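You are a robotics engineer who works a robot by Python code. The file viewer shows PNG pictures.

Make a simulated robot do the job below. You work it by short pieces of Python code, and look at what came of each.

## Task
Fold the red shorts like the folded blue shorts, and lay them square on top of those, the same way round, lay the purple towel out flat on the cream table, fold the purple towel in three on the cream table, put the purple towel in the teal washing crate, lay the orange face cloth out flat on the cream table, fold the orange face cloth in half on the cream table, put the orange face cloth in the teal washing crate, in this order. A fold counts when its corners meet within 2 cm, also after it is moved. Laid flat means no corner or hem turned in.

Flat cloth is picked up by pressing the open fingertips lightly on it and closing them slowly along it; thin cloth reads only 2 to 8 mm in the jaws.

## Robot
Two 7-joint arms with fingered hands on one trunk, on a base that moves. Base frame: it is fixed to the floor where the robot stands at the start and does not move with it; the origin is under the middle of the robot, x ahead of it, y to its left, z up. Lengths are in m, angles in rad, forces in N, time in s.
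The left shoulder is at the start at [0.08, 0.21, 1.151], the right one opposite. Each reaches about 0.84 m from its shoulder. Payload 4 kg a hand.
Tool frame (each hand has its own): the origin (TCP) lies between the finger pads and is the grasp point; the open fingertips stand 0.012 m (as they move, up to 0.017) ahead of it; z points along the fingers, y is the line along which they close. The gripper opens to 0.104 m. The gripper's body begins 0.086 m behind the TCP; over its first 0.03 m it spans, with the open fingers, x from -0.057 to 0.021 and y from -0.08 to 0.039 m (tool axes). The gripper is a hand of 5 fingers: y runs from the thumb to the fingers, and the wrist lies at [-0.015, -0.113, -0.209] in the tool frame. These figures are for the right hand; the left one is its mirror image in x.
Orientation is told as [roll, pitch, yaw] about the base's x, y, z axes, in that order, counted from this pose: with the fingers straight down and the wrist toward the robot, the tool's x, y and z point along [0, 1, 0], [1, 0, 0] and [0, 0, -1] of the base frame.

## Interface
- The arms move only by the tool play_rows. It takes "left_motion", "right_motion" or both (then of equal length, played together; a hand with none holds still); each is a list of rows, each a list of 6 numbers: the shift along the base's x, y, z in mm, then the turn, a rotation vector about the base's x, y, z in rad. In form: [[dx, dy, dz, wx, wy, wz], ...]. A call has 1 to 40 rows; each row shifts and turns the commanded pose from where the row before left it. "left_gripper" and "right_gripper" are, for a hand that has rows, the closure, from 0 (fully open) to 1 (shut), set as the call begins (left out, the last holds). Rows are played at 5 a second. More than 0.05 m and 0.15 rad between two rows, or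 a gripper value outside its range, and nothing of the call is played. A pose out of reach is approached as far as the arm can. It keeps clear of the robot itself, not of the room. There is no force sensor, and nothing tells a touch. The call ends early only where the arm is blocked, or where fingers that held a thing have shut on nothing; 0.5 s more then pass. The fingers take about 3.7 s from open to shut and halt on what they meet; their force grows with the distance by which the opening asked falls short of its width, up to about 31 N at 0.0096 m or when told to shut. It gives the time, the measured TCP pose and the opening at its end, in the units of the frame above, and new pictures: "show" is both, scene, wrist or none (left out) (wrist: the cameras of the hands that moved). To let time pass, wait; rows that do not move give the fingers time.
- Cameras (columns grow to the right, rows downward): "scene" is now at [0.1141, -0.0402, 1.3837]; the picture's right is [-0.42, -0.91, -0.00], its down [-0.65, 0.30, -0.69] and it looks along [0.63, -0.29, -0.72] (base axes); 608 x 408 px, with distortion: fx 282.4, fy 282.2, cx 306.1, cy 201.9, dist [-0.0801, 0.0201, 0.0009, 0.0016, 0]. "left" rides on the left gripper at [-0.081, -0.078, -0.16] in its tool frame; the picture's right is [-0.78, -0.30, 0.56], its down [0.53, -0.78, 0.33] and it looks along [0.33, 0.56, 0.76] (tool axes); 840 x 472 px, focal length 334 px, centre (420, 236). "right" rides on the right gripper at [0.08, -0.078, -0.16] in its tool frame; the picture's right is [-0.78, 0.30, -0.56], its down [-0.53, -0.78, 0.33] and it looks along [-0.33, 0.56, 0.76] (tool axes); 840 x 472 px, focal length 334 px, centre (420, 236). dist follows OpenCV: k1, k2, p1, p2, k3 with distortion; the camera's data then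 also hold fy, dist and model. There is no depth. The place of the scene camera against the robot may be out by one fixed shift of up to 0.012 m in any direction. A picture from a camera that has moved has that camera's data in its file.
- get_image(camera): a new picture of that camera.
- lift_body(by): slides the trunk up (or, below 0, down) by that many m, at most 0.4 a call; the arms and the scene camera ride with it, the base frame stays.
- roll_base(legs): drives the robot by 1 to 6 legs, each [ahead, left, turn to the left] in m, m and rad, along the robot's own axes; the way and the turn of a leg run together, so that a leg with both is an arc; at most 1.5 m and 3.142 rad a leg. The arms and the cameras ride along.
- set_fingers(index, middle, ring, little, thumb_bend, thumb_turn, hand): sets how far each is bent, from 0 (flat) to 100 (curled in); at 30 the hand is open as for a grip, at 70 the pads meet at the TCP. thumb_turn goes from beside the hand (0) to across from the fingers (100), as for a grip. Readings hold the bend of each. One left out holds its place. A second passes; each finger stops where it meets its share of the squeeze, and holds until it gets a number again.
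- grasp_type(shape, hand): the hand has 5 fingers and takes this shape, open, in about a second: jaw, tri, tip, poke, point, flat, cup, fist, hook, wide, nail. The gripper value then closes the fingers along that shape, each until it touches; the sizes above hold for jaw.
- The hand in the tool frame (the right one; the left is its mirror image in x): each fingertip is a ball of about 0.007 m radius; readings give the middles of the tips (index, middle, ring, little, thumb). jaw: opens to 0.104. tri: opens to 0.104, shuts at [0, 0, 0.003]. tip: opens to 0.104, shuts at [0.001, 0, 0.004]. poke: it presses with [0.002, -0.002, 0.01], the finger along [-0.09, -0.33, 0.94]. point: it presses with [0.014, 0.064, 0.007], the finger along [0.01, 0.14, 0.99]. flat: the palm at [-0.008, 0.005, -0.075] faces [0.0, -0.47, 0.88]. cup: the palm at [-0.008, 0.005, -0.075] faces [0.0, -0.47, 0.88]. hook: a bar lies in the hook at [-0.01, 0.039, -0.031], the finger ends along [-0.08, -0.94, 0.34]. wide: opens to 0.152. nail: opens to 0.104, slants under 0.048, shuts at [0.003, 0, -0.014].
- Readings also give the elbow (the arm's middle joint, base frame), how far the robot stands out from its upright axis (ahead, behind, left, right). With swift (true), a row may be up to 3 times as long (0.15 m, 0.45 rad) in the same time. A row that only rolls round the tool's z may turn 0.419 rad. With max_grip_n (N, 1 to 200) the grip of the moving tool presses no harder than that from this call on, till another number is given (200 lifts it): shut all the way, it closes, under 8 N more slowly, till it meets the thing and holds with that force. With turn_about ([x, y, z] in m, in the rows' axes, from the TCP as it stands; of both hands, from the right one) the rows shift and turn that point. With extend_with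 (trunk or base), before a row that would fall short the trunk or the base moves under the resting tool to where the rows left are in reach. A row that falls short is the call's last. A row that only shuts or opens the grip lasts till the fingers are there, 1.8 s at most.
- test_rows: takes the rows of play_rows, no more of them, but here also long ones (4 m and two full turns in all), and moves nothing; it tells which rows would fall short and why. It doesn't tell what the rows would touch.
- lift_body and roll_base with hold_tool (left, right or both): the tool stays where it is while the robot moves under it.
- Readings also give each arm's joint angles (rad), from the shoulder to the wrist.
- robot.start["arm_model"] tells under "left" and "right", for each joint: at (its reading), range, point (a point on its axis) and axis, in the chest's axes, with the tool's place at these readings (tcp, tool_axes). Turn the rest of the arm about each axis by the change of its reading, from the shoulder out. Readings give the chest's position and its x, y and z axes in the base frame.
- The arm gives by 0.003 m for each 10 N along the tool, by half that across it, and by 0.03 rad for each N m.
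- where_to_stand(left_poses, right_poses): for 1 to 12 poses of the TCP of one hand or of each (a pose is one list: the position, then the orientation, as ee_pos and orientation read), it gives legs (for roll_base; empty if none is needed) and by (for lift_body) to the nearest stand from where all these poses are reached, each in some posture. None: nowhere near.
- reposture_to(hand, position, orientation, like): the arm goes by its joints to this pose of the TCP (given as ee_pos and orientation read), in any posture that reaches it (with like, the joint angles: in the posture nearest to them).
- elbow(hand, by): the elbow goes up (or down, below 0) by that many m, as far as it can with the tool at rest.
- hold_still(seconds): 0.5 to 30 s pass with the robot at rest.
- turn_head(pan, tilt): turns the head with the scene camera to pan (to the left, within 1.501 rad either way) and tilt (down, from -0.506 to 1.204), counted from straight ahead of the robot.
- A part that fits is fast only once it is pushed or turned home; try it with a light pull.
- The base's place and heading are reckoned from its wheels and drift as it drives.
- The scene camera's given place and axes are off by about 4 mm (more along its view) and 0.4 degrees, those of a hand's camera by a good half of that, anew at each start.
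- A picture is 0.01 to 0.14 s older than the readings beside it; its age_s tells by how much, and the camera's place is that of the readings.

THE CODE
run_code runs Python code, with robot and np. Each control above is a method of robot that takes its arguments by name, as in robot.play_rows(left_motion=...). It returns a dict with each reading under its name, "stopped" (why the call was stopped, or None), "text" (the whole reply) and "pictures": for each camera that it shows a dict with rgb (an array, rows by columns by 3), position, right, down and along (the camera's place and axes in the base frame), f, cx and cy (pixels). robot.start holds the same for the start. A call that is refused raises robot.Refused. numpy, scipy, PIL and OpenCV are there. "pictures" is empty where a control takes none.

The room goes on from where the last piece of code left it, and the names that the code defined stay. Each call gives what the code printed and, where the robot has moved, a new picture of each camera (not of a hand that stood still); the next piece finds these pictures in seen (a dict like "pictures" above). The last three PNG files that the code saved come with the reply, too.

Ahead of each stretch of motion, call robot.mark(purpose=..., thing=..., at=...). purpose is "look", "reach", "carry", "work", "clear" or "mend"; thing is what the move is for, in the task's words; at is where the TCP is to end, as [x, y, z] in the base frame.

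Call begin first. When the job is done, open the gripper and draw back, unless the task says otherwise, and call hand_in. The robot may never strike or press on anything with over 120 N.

Request:
begin()

```text
The code runs in /workdir/runs/start0.
time_s: 0.0
left_ee_pos: [0.5442, -0.0189, 1.1269]
left_orientation: [0.002, 0.002, 0.0]
left_finger_gap: 0.1036
left_shape: jaw
left_bend: [30.0, 30.0, 30.0, 30.0, 30.0, 97.0]
left_fingertips: [[-0.006, 0.0585, 0.0035], [0.0112, 0.0588, 0.0045], [0.0281, 0.0597, 0.0005], [0.0431, 0.0572, -0.0188], [-0.0006, -0.0587, 0.0018]]
left_joint angles: [-1.012, 1.517, 0.728, 1.325, -1.143, -1.719, -0.103]
left_elbow: [0.227, -0.05, 1.12]
right_ee_pos: [0.3125, -0.4101, 1.0609]
right_orientation: [0.0, 0.002, 0.0]
right_finger_gap: 0.1036
right_shape: jaw
right_bend: [30.0, 30.0, 30.0, 30.0, 30.0, 97.0]
right_fingertips: [[0.0058, 0.0577, 0.0034], [-0.0113, 0.0588, 0.0045], [-0.0278, 0.0587, 0.0], [-0.0431, 0.057, -0.0181], [-0.0007, -0.059, 0.002]]
right_joint angles: [1.724, 1.215, -0.688, 2.072, 1.506, -1.866, 0.133]
right_elbow: [0.025, -0.481, 1.032]
trunk travel left (down, up): [-0.526, 0.314]
robot x, y, heading: [0.0025, -0.0006, 0.0]
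stands out: [0.62, 0.27, 0.3, 0.54]
chest position: [0.0021, -0.0022, 1.1508]
chest axes: [[1.0, 0.0001, -0.0018], [-0.0001, 1.0, 0.0019], [0.0018, -0.0019, 1.0]]
head pan, tilt: [-0.431, 0.803]
at 0 s; pictures: scene, right, left
```

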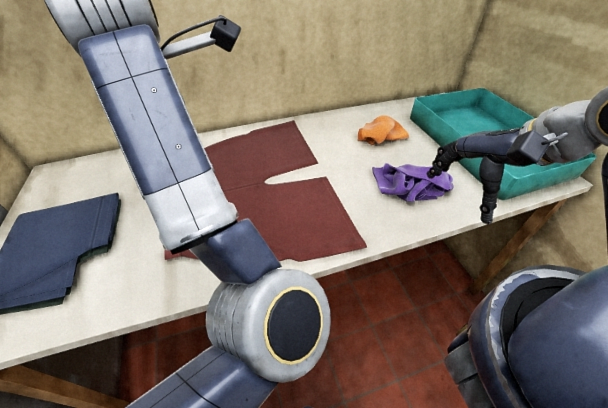

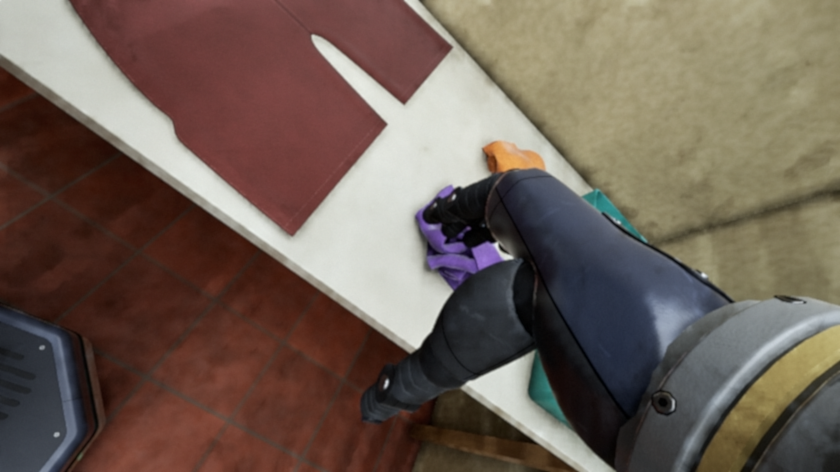

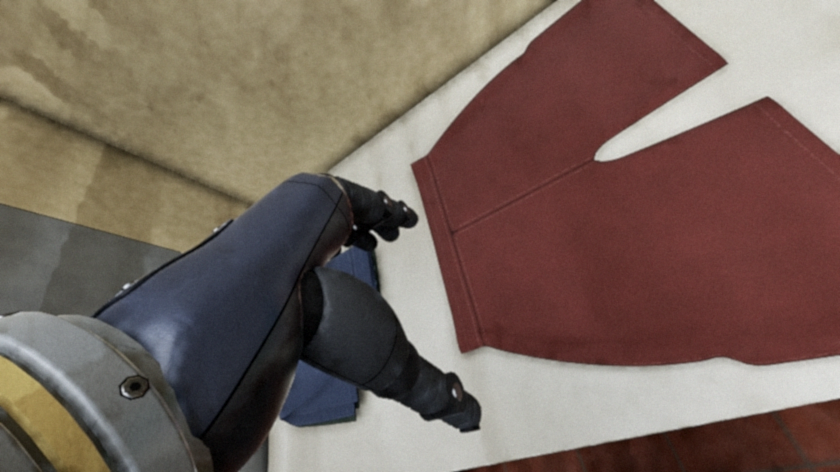

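```python
import numpy as np, cv2, json
from PIL import Image
s=robot.start
for k,v in s.items():
    if k not in('pictures','text'): print(k,v)
for c,p in s['pictures'].items():
    print(c,{k:(v if k!='rgb' else v.shape) for k,v in p.items()})
import os; print(os.listdir('.'))
Image.fromarray(s['pictures']['scene']['rgb']).resize((1824,1224),Image.LANCZOS).save('a.png')
```

```text
stopped None
time_s 0.0
left_ee_pos [0.5442, -0.0189, 1.1269]
left_orientation [0.002, 0.002, 0.0]
left_finger_gap 0.1036
left_shape jaw
left_bend [30.0, 30.0, 30.0, 30.0, 30.0, 97.0]
left_fingertips [[-0.006, 0.0585, 0.0035], [0.0112, 0.0588, 0.0045], [0.0281, 0.0597, 0.0005], [0.0431, 0.0572, -0.0188], [-0.0006, -0.0587, 0.0018]]
left_joint angles [-1.012, 1.517, 0.728, 1.325, -1.143, -1.719, -0.103]
left_elbow [0.227, -0.05, 1.12]
right_ee_pos [0.3125, -0.4101, 1.0609]
right_orientation [0.0, 0.002, 0.0]
right_finger_gap 0.1036
right_shape jaw
right_bend [30.0, 30.0, 30.0, 30.0, 30.0, 97.0]
right_fingertips [[0.0058, 0.0577, 0.0034], [-0.0113, 0.0588, 0.0045], [-0.0278, 0.0587, 0.0], [-0.0431, 0.057, -0.0181], [-0.0007, -0.059, 0.002]]
right_joint angles [1.724, 1.215, -0.688, 2.072, 1.506, -1.866, 0.133]
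right_elbow [0.025, -0.481, 1.032]
trunk travel left (down, up) [-0.526, 0.314]
robot x, y, heading [0.0025, -0.0006, 0.0]
stands out [0.62, 0.27, 0.3, 0.54]
chest position [0.0021, -0.0022, 1.1508]
chest axes [[1.0, 0.0001, -0.0018], [-0.0001, 1.0, 0.0019], [0.0018, -0.0019, 1.0]]
head pan, tilt [-0.431, 0.803]
arm_model {'left': {'at': [-1.01194, 1.51599, 0.72728, 1.3247, -1.14232, -1.7195, -0.1035], 'range': [[-1.8675, 1.8675], [-1.15192, 2.16421], [-2.56563, 2.56563], [0.03491, 2.56563], [-2.86234, 2.86234], [-2.00713, 2.00713], [-3.00197, 3.00197]], 'point': [[0.0778, 0.2124, 0.0698], [0.0779, 0.2122, -0.0002], [0.1255, 0.136, -0.0049], [0.2251, -0.0482, -0.0307], [0.2844, -0.0202, 0.0422], [0.4262, 0.0009, 0.1873], [0.4685, 0.0007, 0.1314]], 'axis': [[-0.0018, 0.0019, 1.0], [-0.8479, -0.5302, -0.0005], [-0.5295, 0.8467, 0.0521], [-0.6153, -0.4256, 0.6635], [-0.6954, -0.1034, -0.7111], [0.0821, -0.9945, 0.0643], [-0.603, 0.0018, 0.7977]], 'slides': [False, False, False, False, False, False, False], 'tcp': [0.54, -0.0146, -0.0218], 'tool_axes': [[0.0002, 1.0, -0.0021], [1.0, -0.0002, 0.0015], [0.0015, -0.0021, -1.0]]}, 'right': {'at': [1.72386, 1.21388, -0.68766, 2.07258, 1.50622, -1.86576, 0.13177], 'range': [[-1.8675, 1.8675], [-1.15192, 2.16421], [-2.56563, 2.56563], [0.03491, 2.56563], [-2.86234, 2.86234], [-2.00713, 2.00713], [-3.00197, 3.00197]], 'point': [[0.0777, -0.2076, 0.0706], [0.0779, -0.2078, 0.0006], [0.0651, -0.2912, -0.0307], [0.0235, -0.4785, -0.1182], [0.0762, -0.4465, -0.0419], [0.1947, -0.4203, 0.122], [0.2369, -0.4205, 0.0662]], 'axis': [[0.0018, -0.0019, -1.0], [-0.9883, 0.1525, -0.0021], [-0.1422, -0.9267, -0.3478], [-0.7986, -0.1002, 0.5935], [0.5811, 0.1282, 0.8036], [0.1048, -0.9911, 0.0824], [0.6032, -0.0025, -0.7976]], 'slides': [False, False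, False, False, False, False, False], 'tcp': [0.3086, -0.406, -0.0871], 'tool_axes': [[0.0, 1.0, -0.0031], [1.0, 0.0, 0.0018], [0.0018, -0.0031, -1.0]]}}
scene {'position': array([ 0.1141, -0.0402,  1.3837]), 'right': array([-0.418 , -0.9084, -0.001 ]), 'down': array([-0.6545,  0.3019, -0.6932]), 'along': array([ 0.63  , -0.2891, -0.7208]), 'f': 282.4, 'cx': 306.1, 'cy': 201.9, 'fy': 282.2, 'dist': array([-0.0801,  0.0201,  0.0009,  0.0016,  0.    ]), 'model': 'radial', 'age_s': 0.131, 'rgb': (408, 608, 3)}
right {'position': array([ 0.235 , -0.3303,  1.2209]), 'right': array([ 0.2971, -0.776 ,  0.5564]), 'down': array([-0.7775, -0.5348, -0.3308]), 'along': array([ 0.5543, -0.3344, -0.7623]), 'f': 333.9, 'cx': 420.0, 'cy': 236.0, 'age_s': 0.139, 'rgb': (472, 840, 3)}
left {'position': array([ 0.4664, -0.0999,  1.2864]), 'right': array([-0.2974, -0.7757, -0.5567]), 'down': array([-0.7775,  0.5352, -0.3304]), 'along': array([ 0.5542,  0.3345, -0.7622]), 'f': 333.9, 'cx': 420.0, 'cy': 236.0, 'age_s': 0.136, 'rgb': (472, 840, 3)}
['now.json', '.link', '.new', '.mark', '.shown', 'printed.txt', 'pics']
at 0 s; pictures: a.png
```

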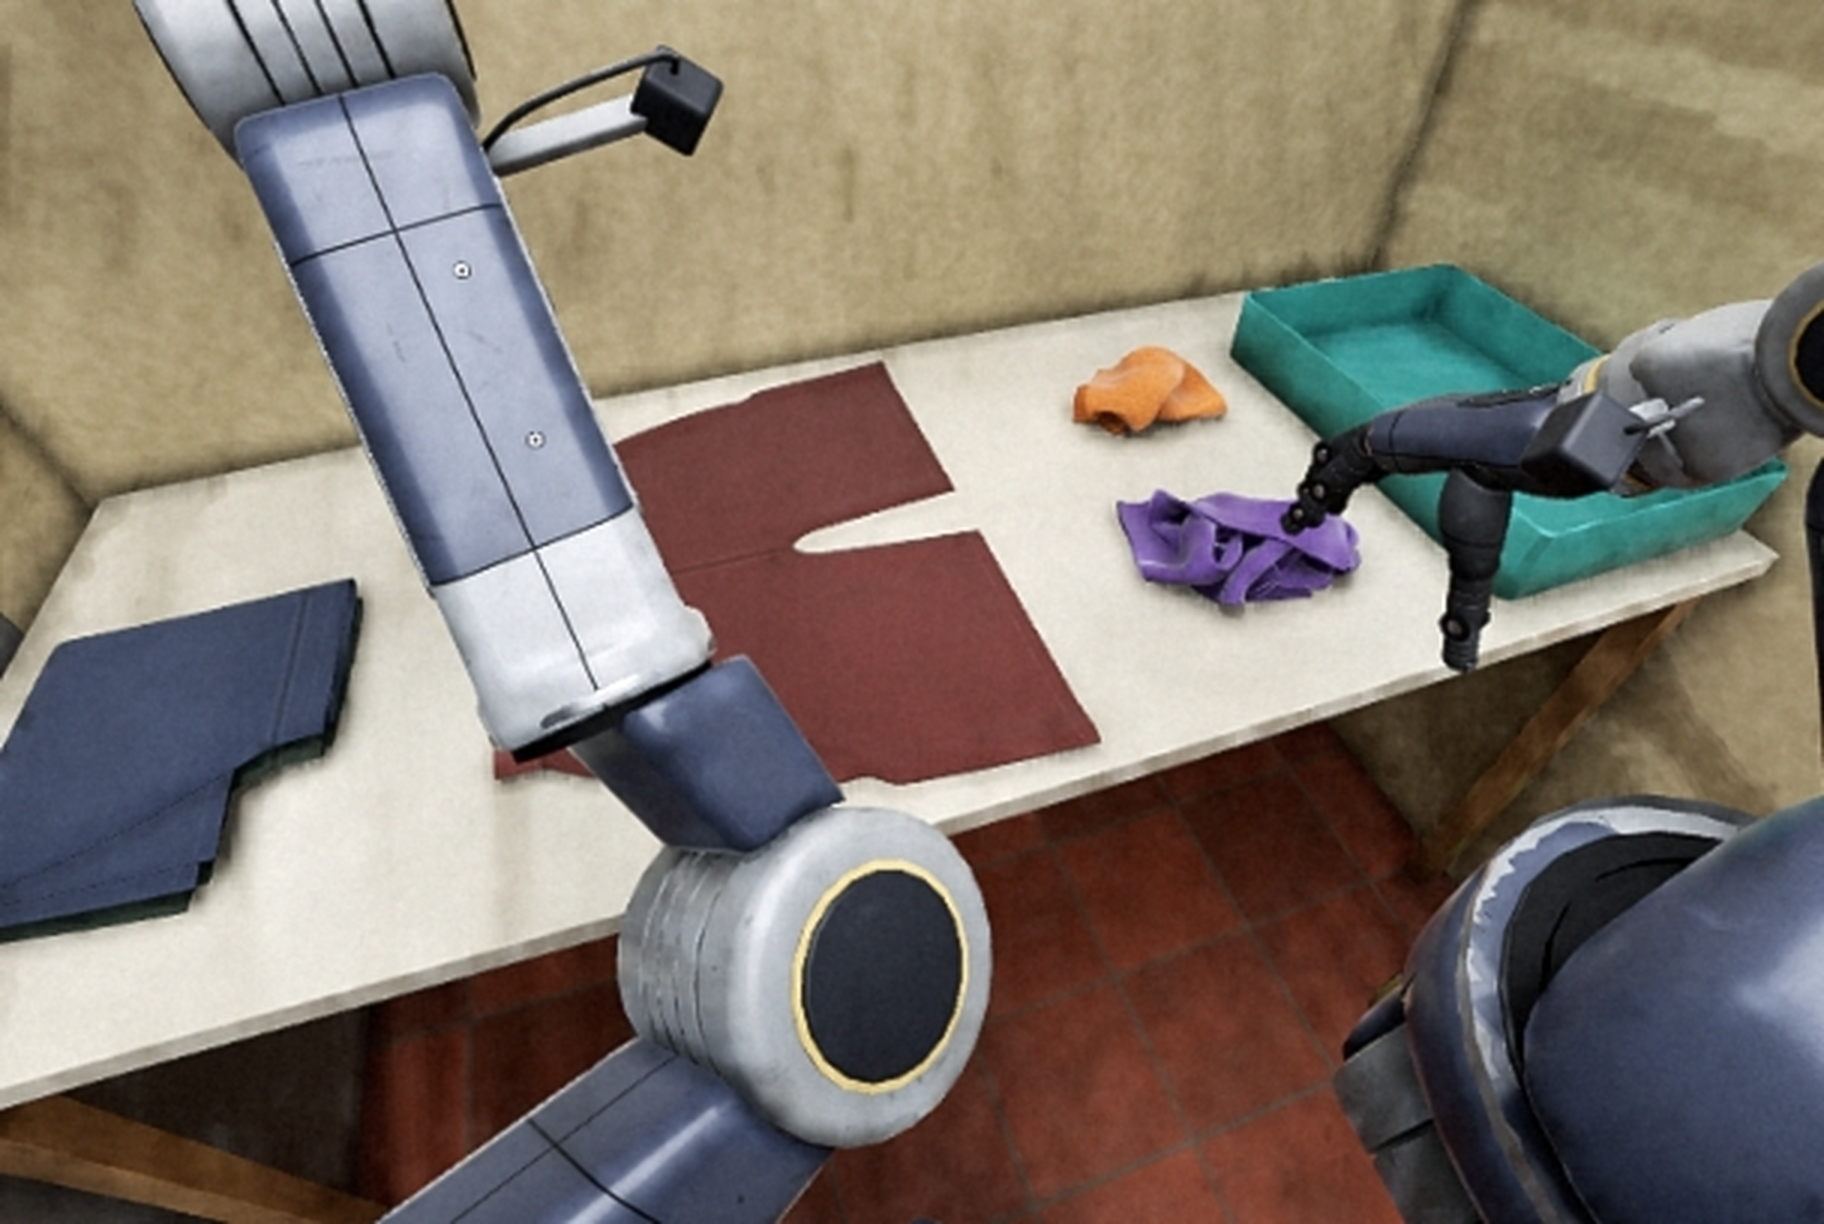

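```python
from scipy.spatial.transform import Rotation as Rot
def Kd(p):
    K=np.array([[p['f'],0,p['cx']],[0,p.get('fy',p['f']),p['cy']],[0,0,1.]])
    d=np.array(p.get('dist',np.zeros(5)),float)
    return K,d
def Rc(p):
    return np.array([p['right'],p['down'],p['along']],float)
def ray(p,uv):
    K,d=Kd(p)
    n=cv2.undistortPointsIter(np.array([[uv]],float),K,d,None,None,(3,100,1e-9))[0,0]
    v=Rc(p).T@np.array([n[0],n[1],1]); return np.array(p['position'],float),v/np.linalg.norm(v)
def onz(p,uv,z):
    o,v=ray(p,uv); return o+v*(z-o[2])/v[2]
def proj(p,P):
    K,d=Kd(p); P=np.atleast_2d(np.array(P,float))
    c=(P-np.array(p['position']))@Rc(p).T
    x=c[:,0]/c[:,2]; y=c[:,1]/c[:,2]; r2=x*x+y*y
    k=1+d[0]*r2+d[1]*r2**2+d[4]*r2**3
    xd=x*k+2*d[2]*x*y+d[3]*(r2+2*x*x); yd=y*k+d[2]*(r2+2*y*y)+2*d[3]*x*y
    uv=np.stack([K[0,0]*xd+K[0,2],K[1,1]*yd+K[1,2]],1)
    uv[c[:,2]<=0.01]=-1e4
    uv[r2>4]=-1e4
    return uv
def tri(obs):
    A=np.zeros((3,3));b=np.zeros(3);rs=[]
    for p,uv in obs:
        o,v=ray(p,uv);M=np.eye(3)-np.outer(v,v);A+=M;b+=M@o;rs.append((o,M))
    X=np.linalg.solve(A,b)
    return X,[round(float(np.linalg.norm(M@(X-o))),4) for o,M in rs]
S0=s['pictures']
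sc,r_,l_=S0['scene'],S0['right'],S0['left']
def s3(u,v): return ((u+.5)/3-.5,(v+.5)/3-.5)
print(tri([(sc,s3(1100,742)),(r_,(292,236))]))
print(tri([(sc,s3(979,532)),(r_,(387,124)),(l_,(768,96))]))
print(tri([(sc,s3(953,490)),(r_,(404,104)),(l_,(728,65))]))
print(tri([(r_,(387,124)),(l_,(768,96))]))
print(tri([(r_,(404,104)),(l_,(728,65))]))
print(tri([(sc,s3(883,362)),(r_,(452,47))]))
print(tri([(sc,s3(795,547)),(r_,(311,35)),(l_,(594,159))]))
print(tri([(sc,s3(495,779)),(l_,(461,352))]))
def ortho(p,z,x0,x1,y0,y1,res=0.001,grid=0.05,name=None,marks=()):
    # image up = +x, image left = +y
    xs=np.arange(x1,x0,-res); ys=np.arange(y1,y0,-res)
    X,Y=np.meshgrid(xs,ys,indexing='ij')
    uv=proj(p,np.stack([X.ravel(),Y.ravel(),np.full(X.size,z)],1)).astype(np.float32)
    im=cv2.remap(np.ascontiguousarray(p['rgb']),uv[:,0].reshape(X.shape),uv[:,1].reshape(X.shape),cv2.INTER_CUBIC)
    if grid:
        ov=im.copy()
        for x in np.arange(np.ceil(x0/grid)*grid,x1,grid):
            r=int(round((x1-x)/res)); cv2.line(ov,(0,r),(im.shape[1],r),(0,255,255),1)
        for y in np.arange(np.ceil(y0/grid)*grid,y1,grid):
            c=int(round((y1-y)/res)); cv2.line(ov,(c,0),(c,im.shape[0]),(0,255,255),1)
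        im=cv2.addWeighted(ov,0.3,im,0.7,0)
        for x in np.arange(np.ceil(x0/grid)*grid,x1,grid):
            r=int(round((x1-x)/res)); cv2.putText(im,'%.2f'%x,(2,r-2),0,0.4,(255,255,0),1)
        for y in np.arange(np.ceil(y0/grid)*grid,y1,grid):
            c=int(round((y1-y)/res)); cv2.putText(im,'%.2f'%y,(c+2,12),0,0.4,(255,255,0),1)
    for m in marks:
        cv2.circle(im,(int(round((y1-m[1])/res)),int(round((x1-m[0])/res))),4,(0,255,0),1)
    if name: Image.fromarray(im).save(name)
    return im
```

```text
(array([ 0.42319163, -0.34659021,  0.79812471]), [0.0024, 0.0024])
(array([ 0.69311319, -0.3757412 ,  0.80684932]), [0.0032, 0.0017, 0.002])
(array([ 0.76037603, -0.38110796,  0.81022042]), [0.0038, 0.0033, 0.0022])
(array([ 0.69177091, -0.37589993,  0.81041053]), [0.0001, 0.0001])
(array([ 0.75814745, -0.38217769,  0.81277912]), [0.0018, 0.0018])
(array([ 1.0428287 , -0.41410086,  0.80902655]), [0.0002, 0.0002])
(array([ 0.75375775, -0.19474313,  0.80223314]), [0.0015, 0.001, 0.001])
(array([0.59546381, 0.12222635, 0.79527561]), [0.0012, 0.0012])
at 0 s; pictures: none, as the robot has not moved
```

```python
ortho(sc,0.803,0.1,1.4,-1.2,0.8,res=0.00125,grid=0.1,name='a.png')
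ortho(l_,0.803,0.3,1.3,-0.6,0.7,res=0.001,grid=0.1,name='b.png')
ortho(r_,0.803,0.1,1.3,-1.0,0.2,res=0.001,grid=0.1,name='c.png')
```

```text
at 0 s; pictures: a.png, b.png, c.png
```

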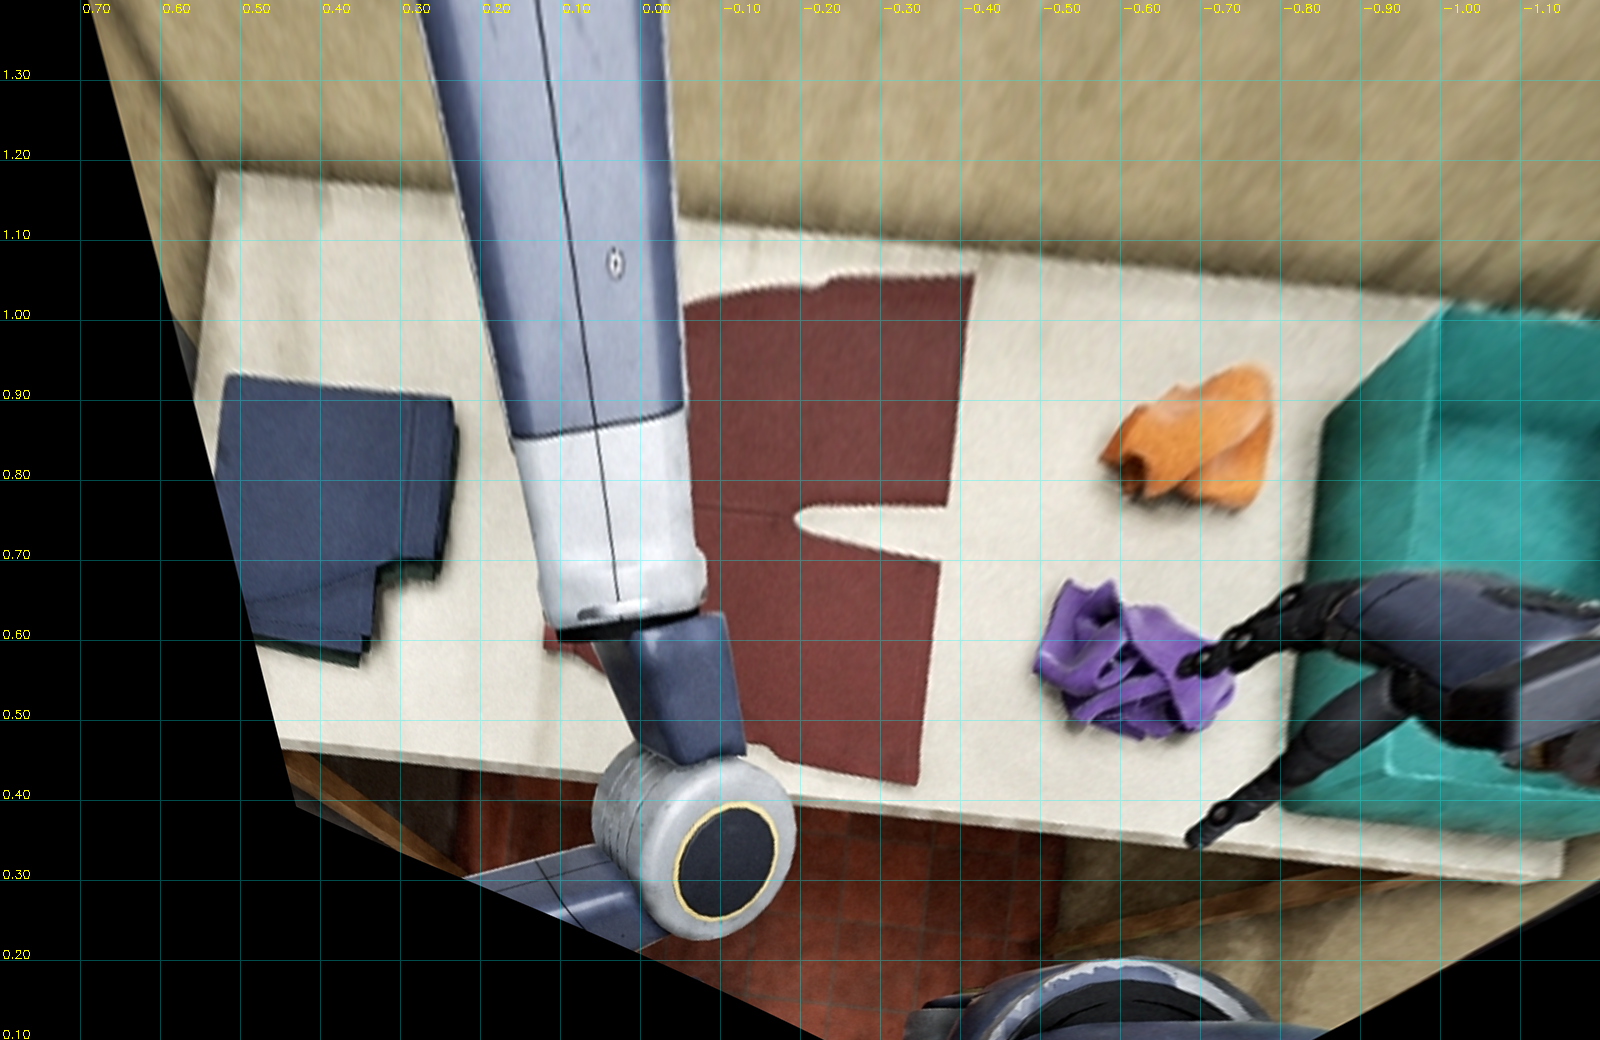

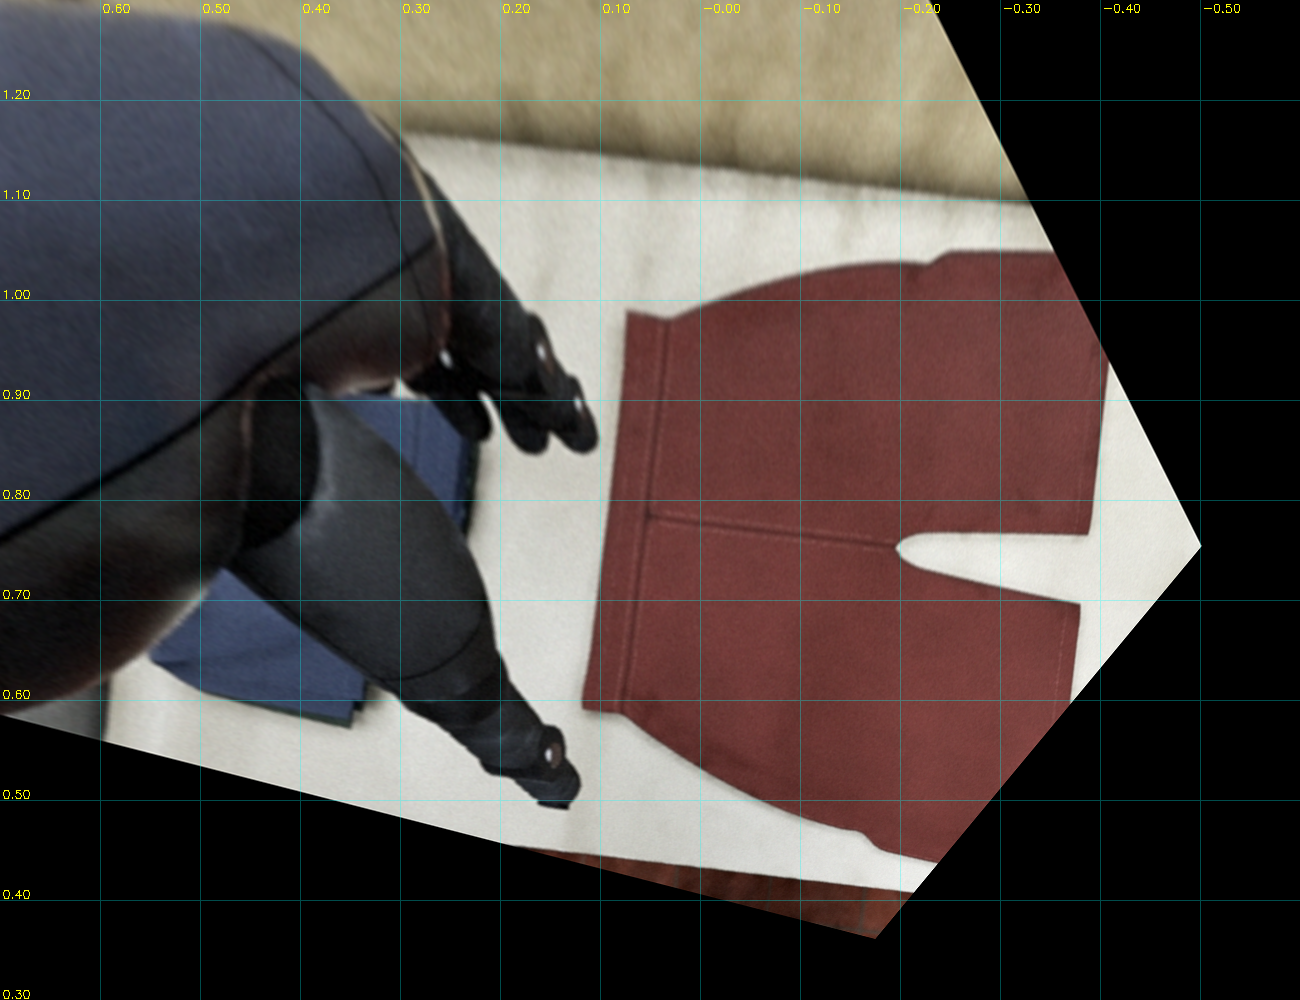

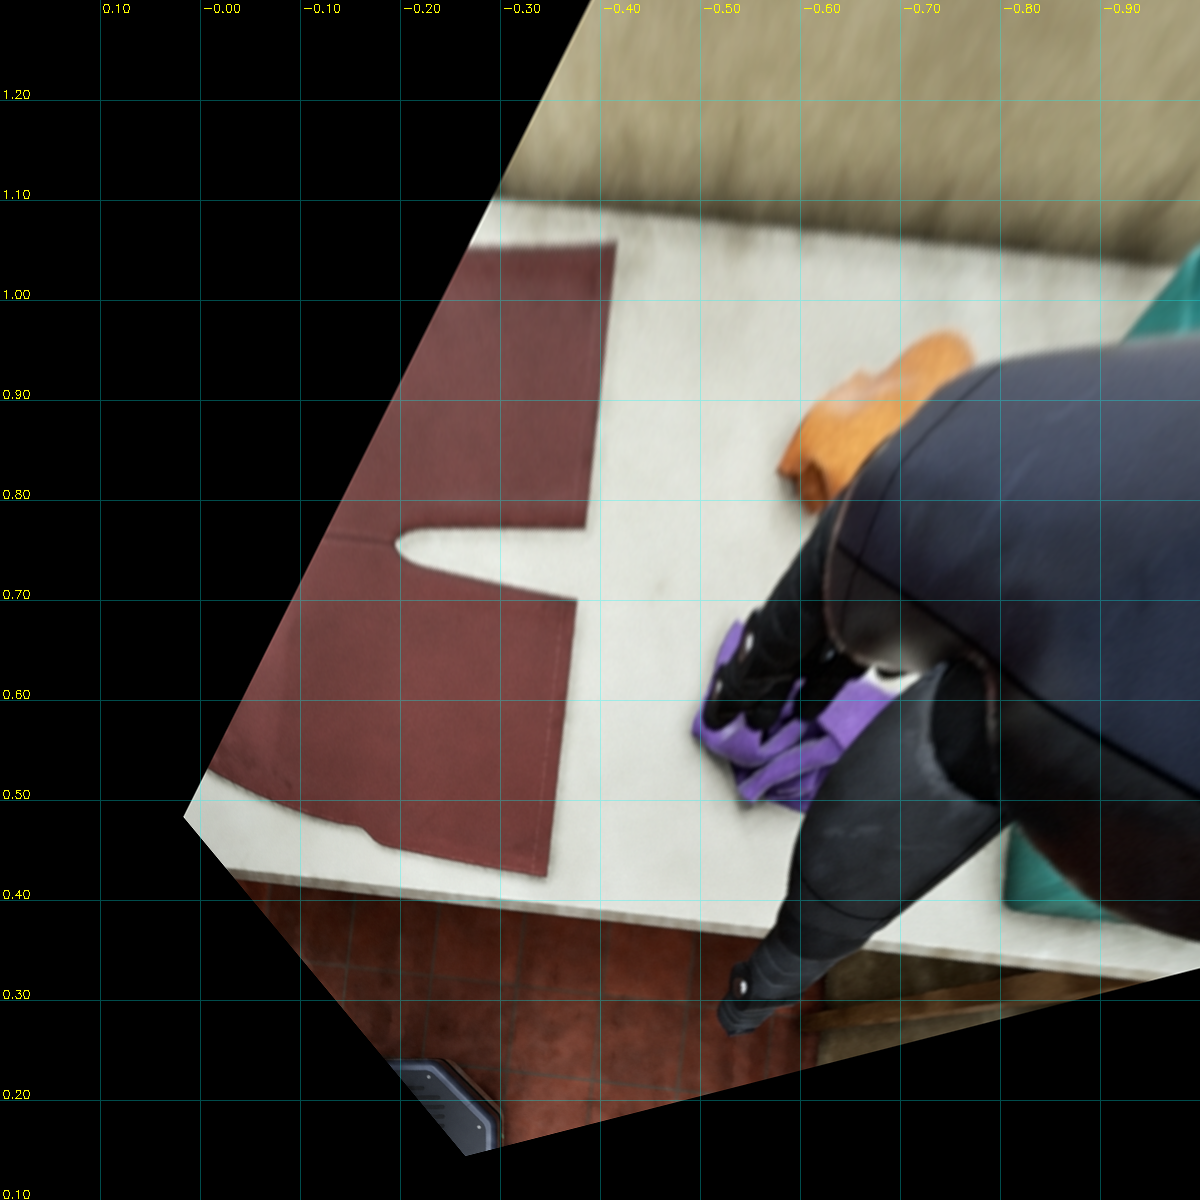

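```python
robot.mark(purpose="look",thing="folded blue shorts",at=[0.5442,-0.0189,1.1269])
r=robot.turn_head(pan=0.45,tilt=0.75)
p=r['pictures']['scene']; B1=p
print({k:v for k,v in p.items() if k!='rgb'})
Image.fromarray(p['rgb']).resize((1824,1224),Image.LANCZOS).save('a.png')
ortho(p,0.815,0.5,1.05,0.1,0.7,res=0.0005,grid=0.05,name='b.png')
```

```text
{'position': array([0.1159, 0.0375, 1.3886]), 'right': array([ 0.4343, -0.9008, -0.0025]), 'down': array([-0.6158, -0.2948, -0.7307]), 'along': array([ 0.6574,  0.3189, -0.6827]), 'f': 282.4, 'cx': 306.1, 'cy': 201.9, 'fy': 282.2, 'dist': array([-0.0801,  0.0201,  0.0009,  0.0016,  0.    ]), 'model': 'radial', 'age_s': 0.127}
at 2 s; pictures: scene, a.png, b.png
```

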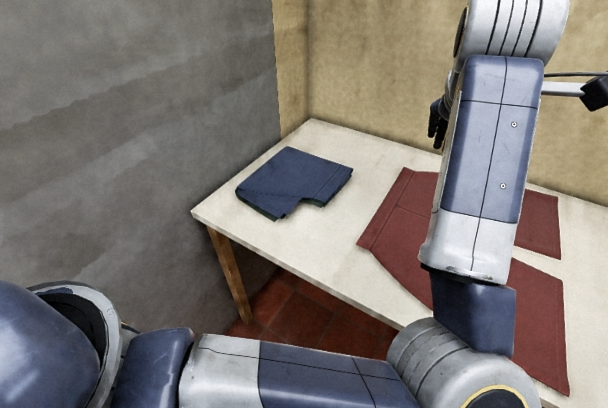

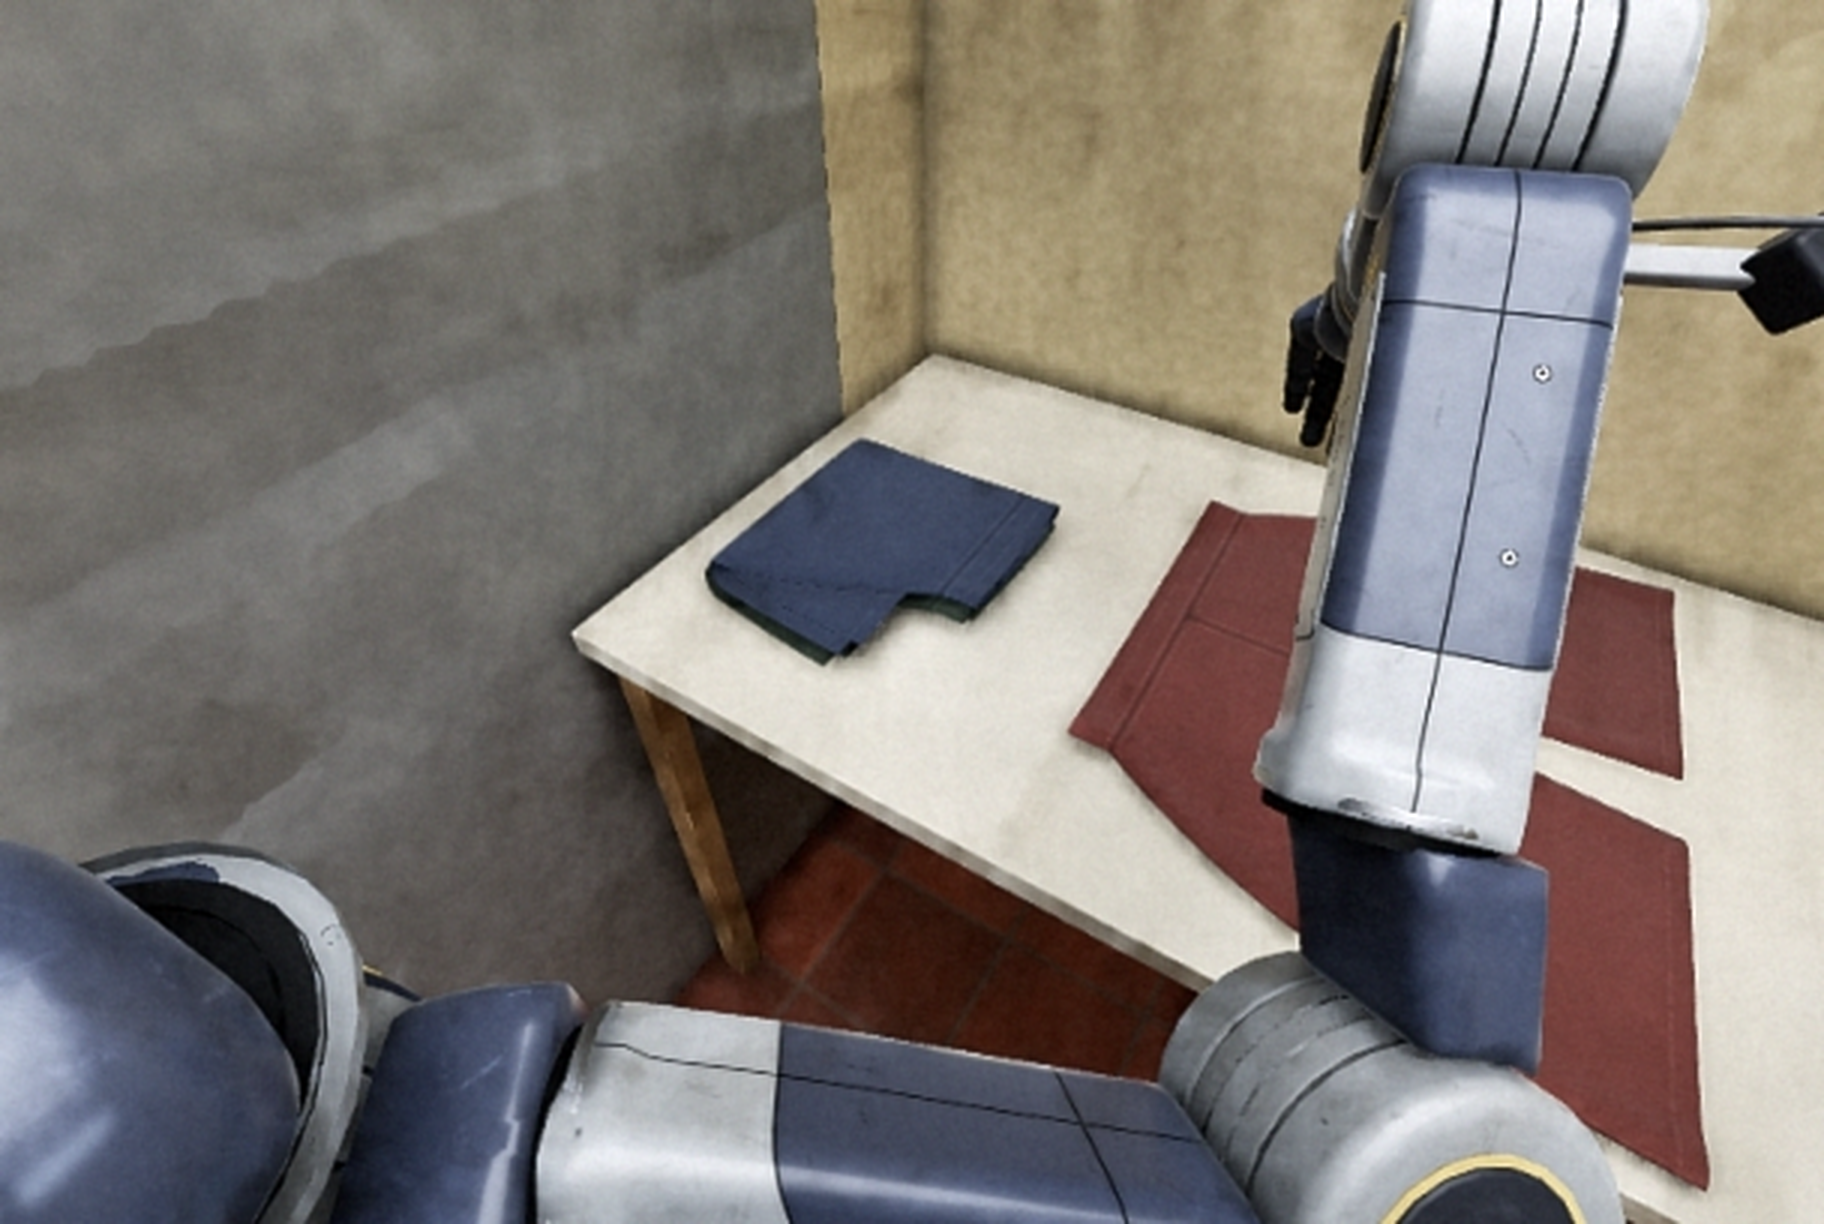

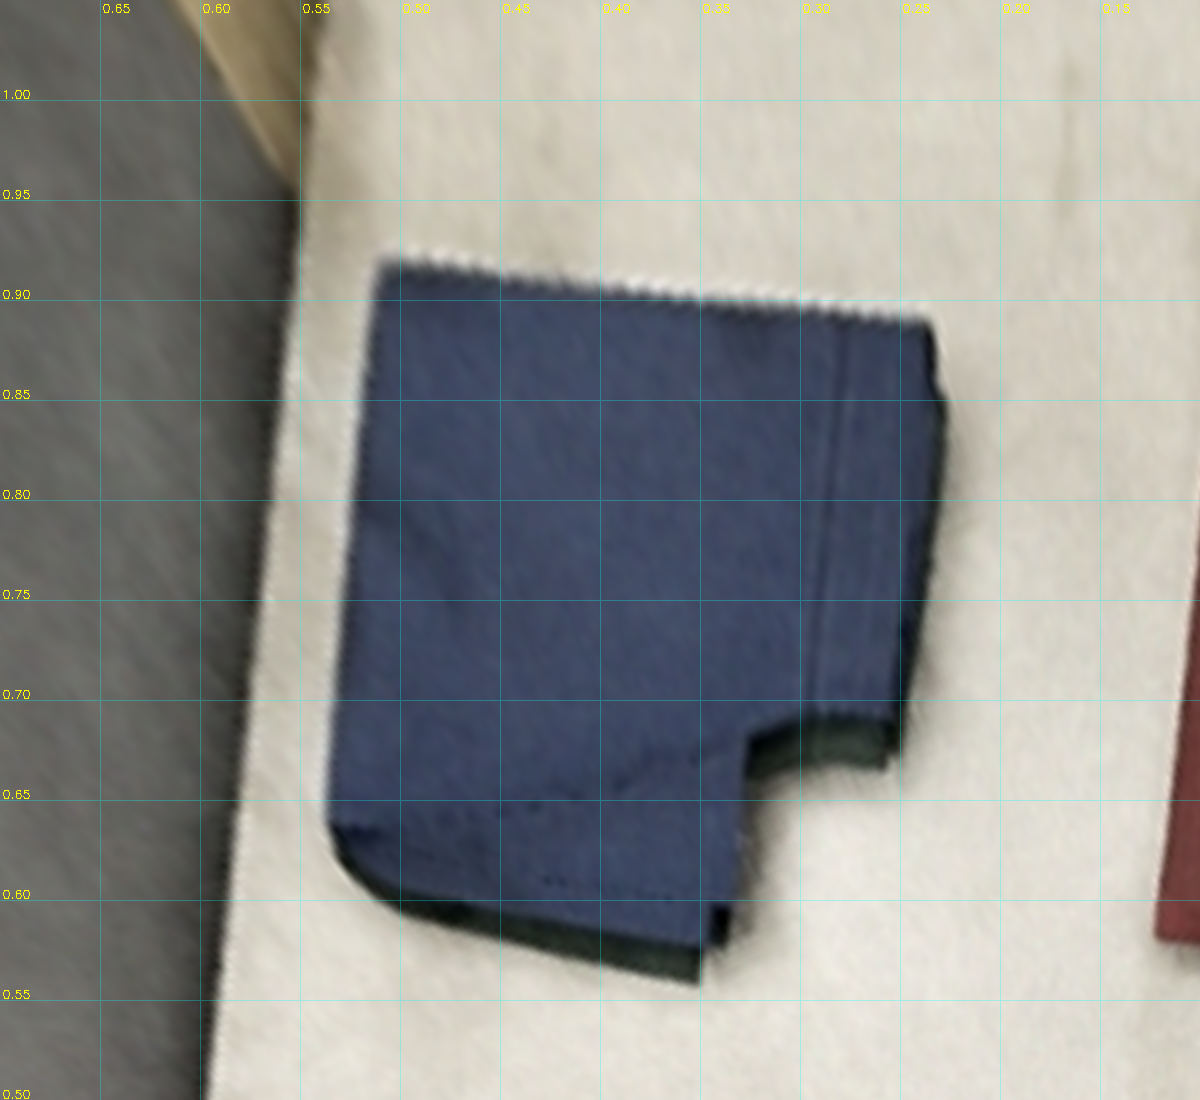

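```python
robot.mark(purpose="look",thing="cream table",at=[0.5442,-0.0189,1.1269])
r=robot.turn_head(pan=-0.3,tilt=1.2)
p=r['pictures']['scene']; D1=p
print({k:v for k,v in p.items() if k!='rgb'})
Image.fromarray(p['rgb']).resize((1824,1224),Image.LANCZOS).save('a.png')
w=robot.where_to_stand(left_poses=[[0.97,0.05,0.815,0,0,-0.1],[0.6,0.1,0.82,0,0,-0.1]],right_poses=[[1.03,-0.39,0.815,0,0,-0.1],[0.45,-0.33,0.82,0,0,-0.1]])
print(w)
```

```text
{'position': array([ 0.0905, -0.0205,  1.3535]), 'right': array([-0.295 , -0.9555, -0.0013]), 'down': array([-0.8912,  0.2756, -0.3603]), 'along': array([ 0.3446, -0.1051, -0.9328]), 'f': 282.4, 'cx': 306.1, 'cy': 201.9, 'fy': 282.2, 'dist': array([-0.0801,  0.0201,  0.0009,  0.0016,  0.    ]), 'model': 'radial', 'age_s': 0.134}
{'stopped': None, 'text': 'legs: [[0.45, 0.075, 0.0]]\nby: 0.0', 'legs': [[0.45, 0.075, 0.0]], 'by': 0.0, 'pictures': {}}
at 3 s; pictures: scene, a.png
```

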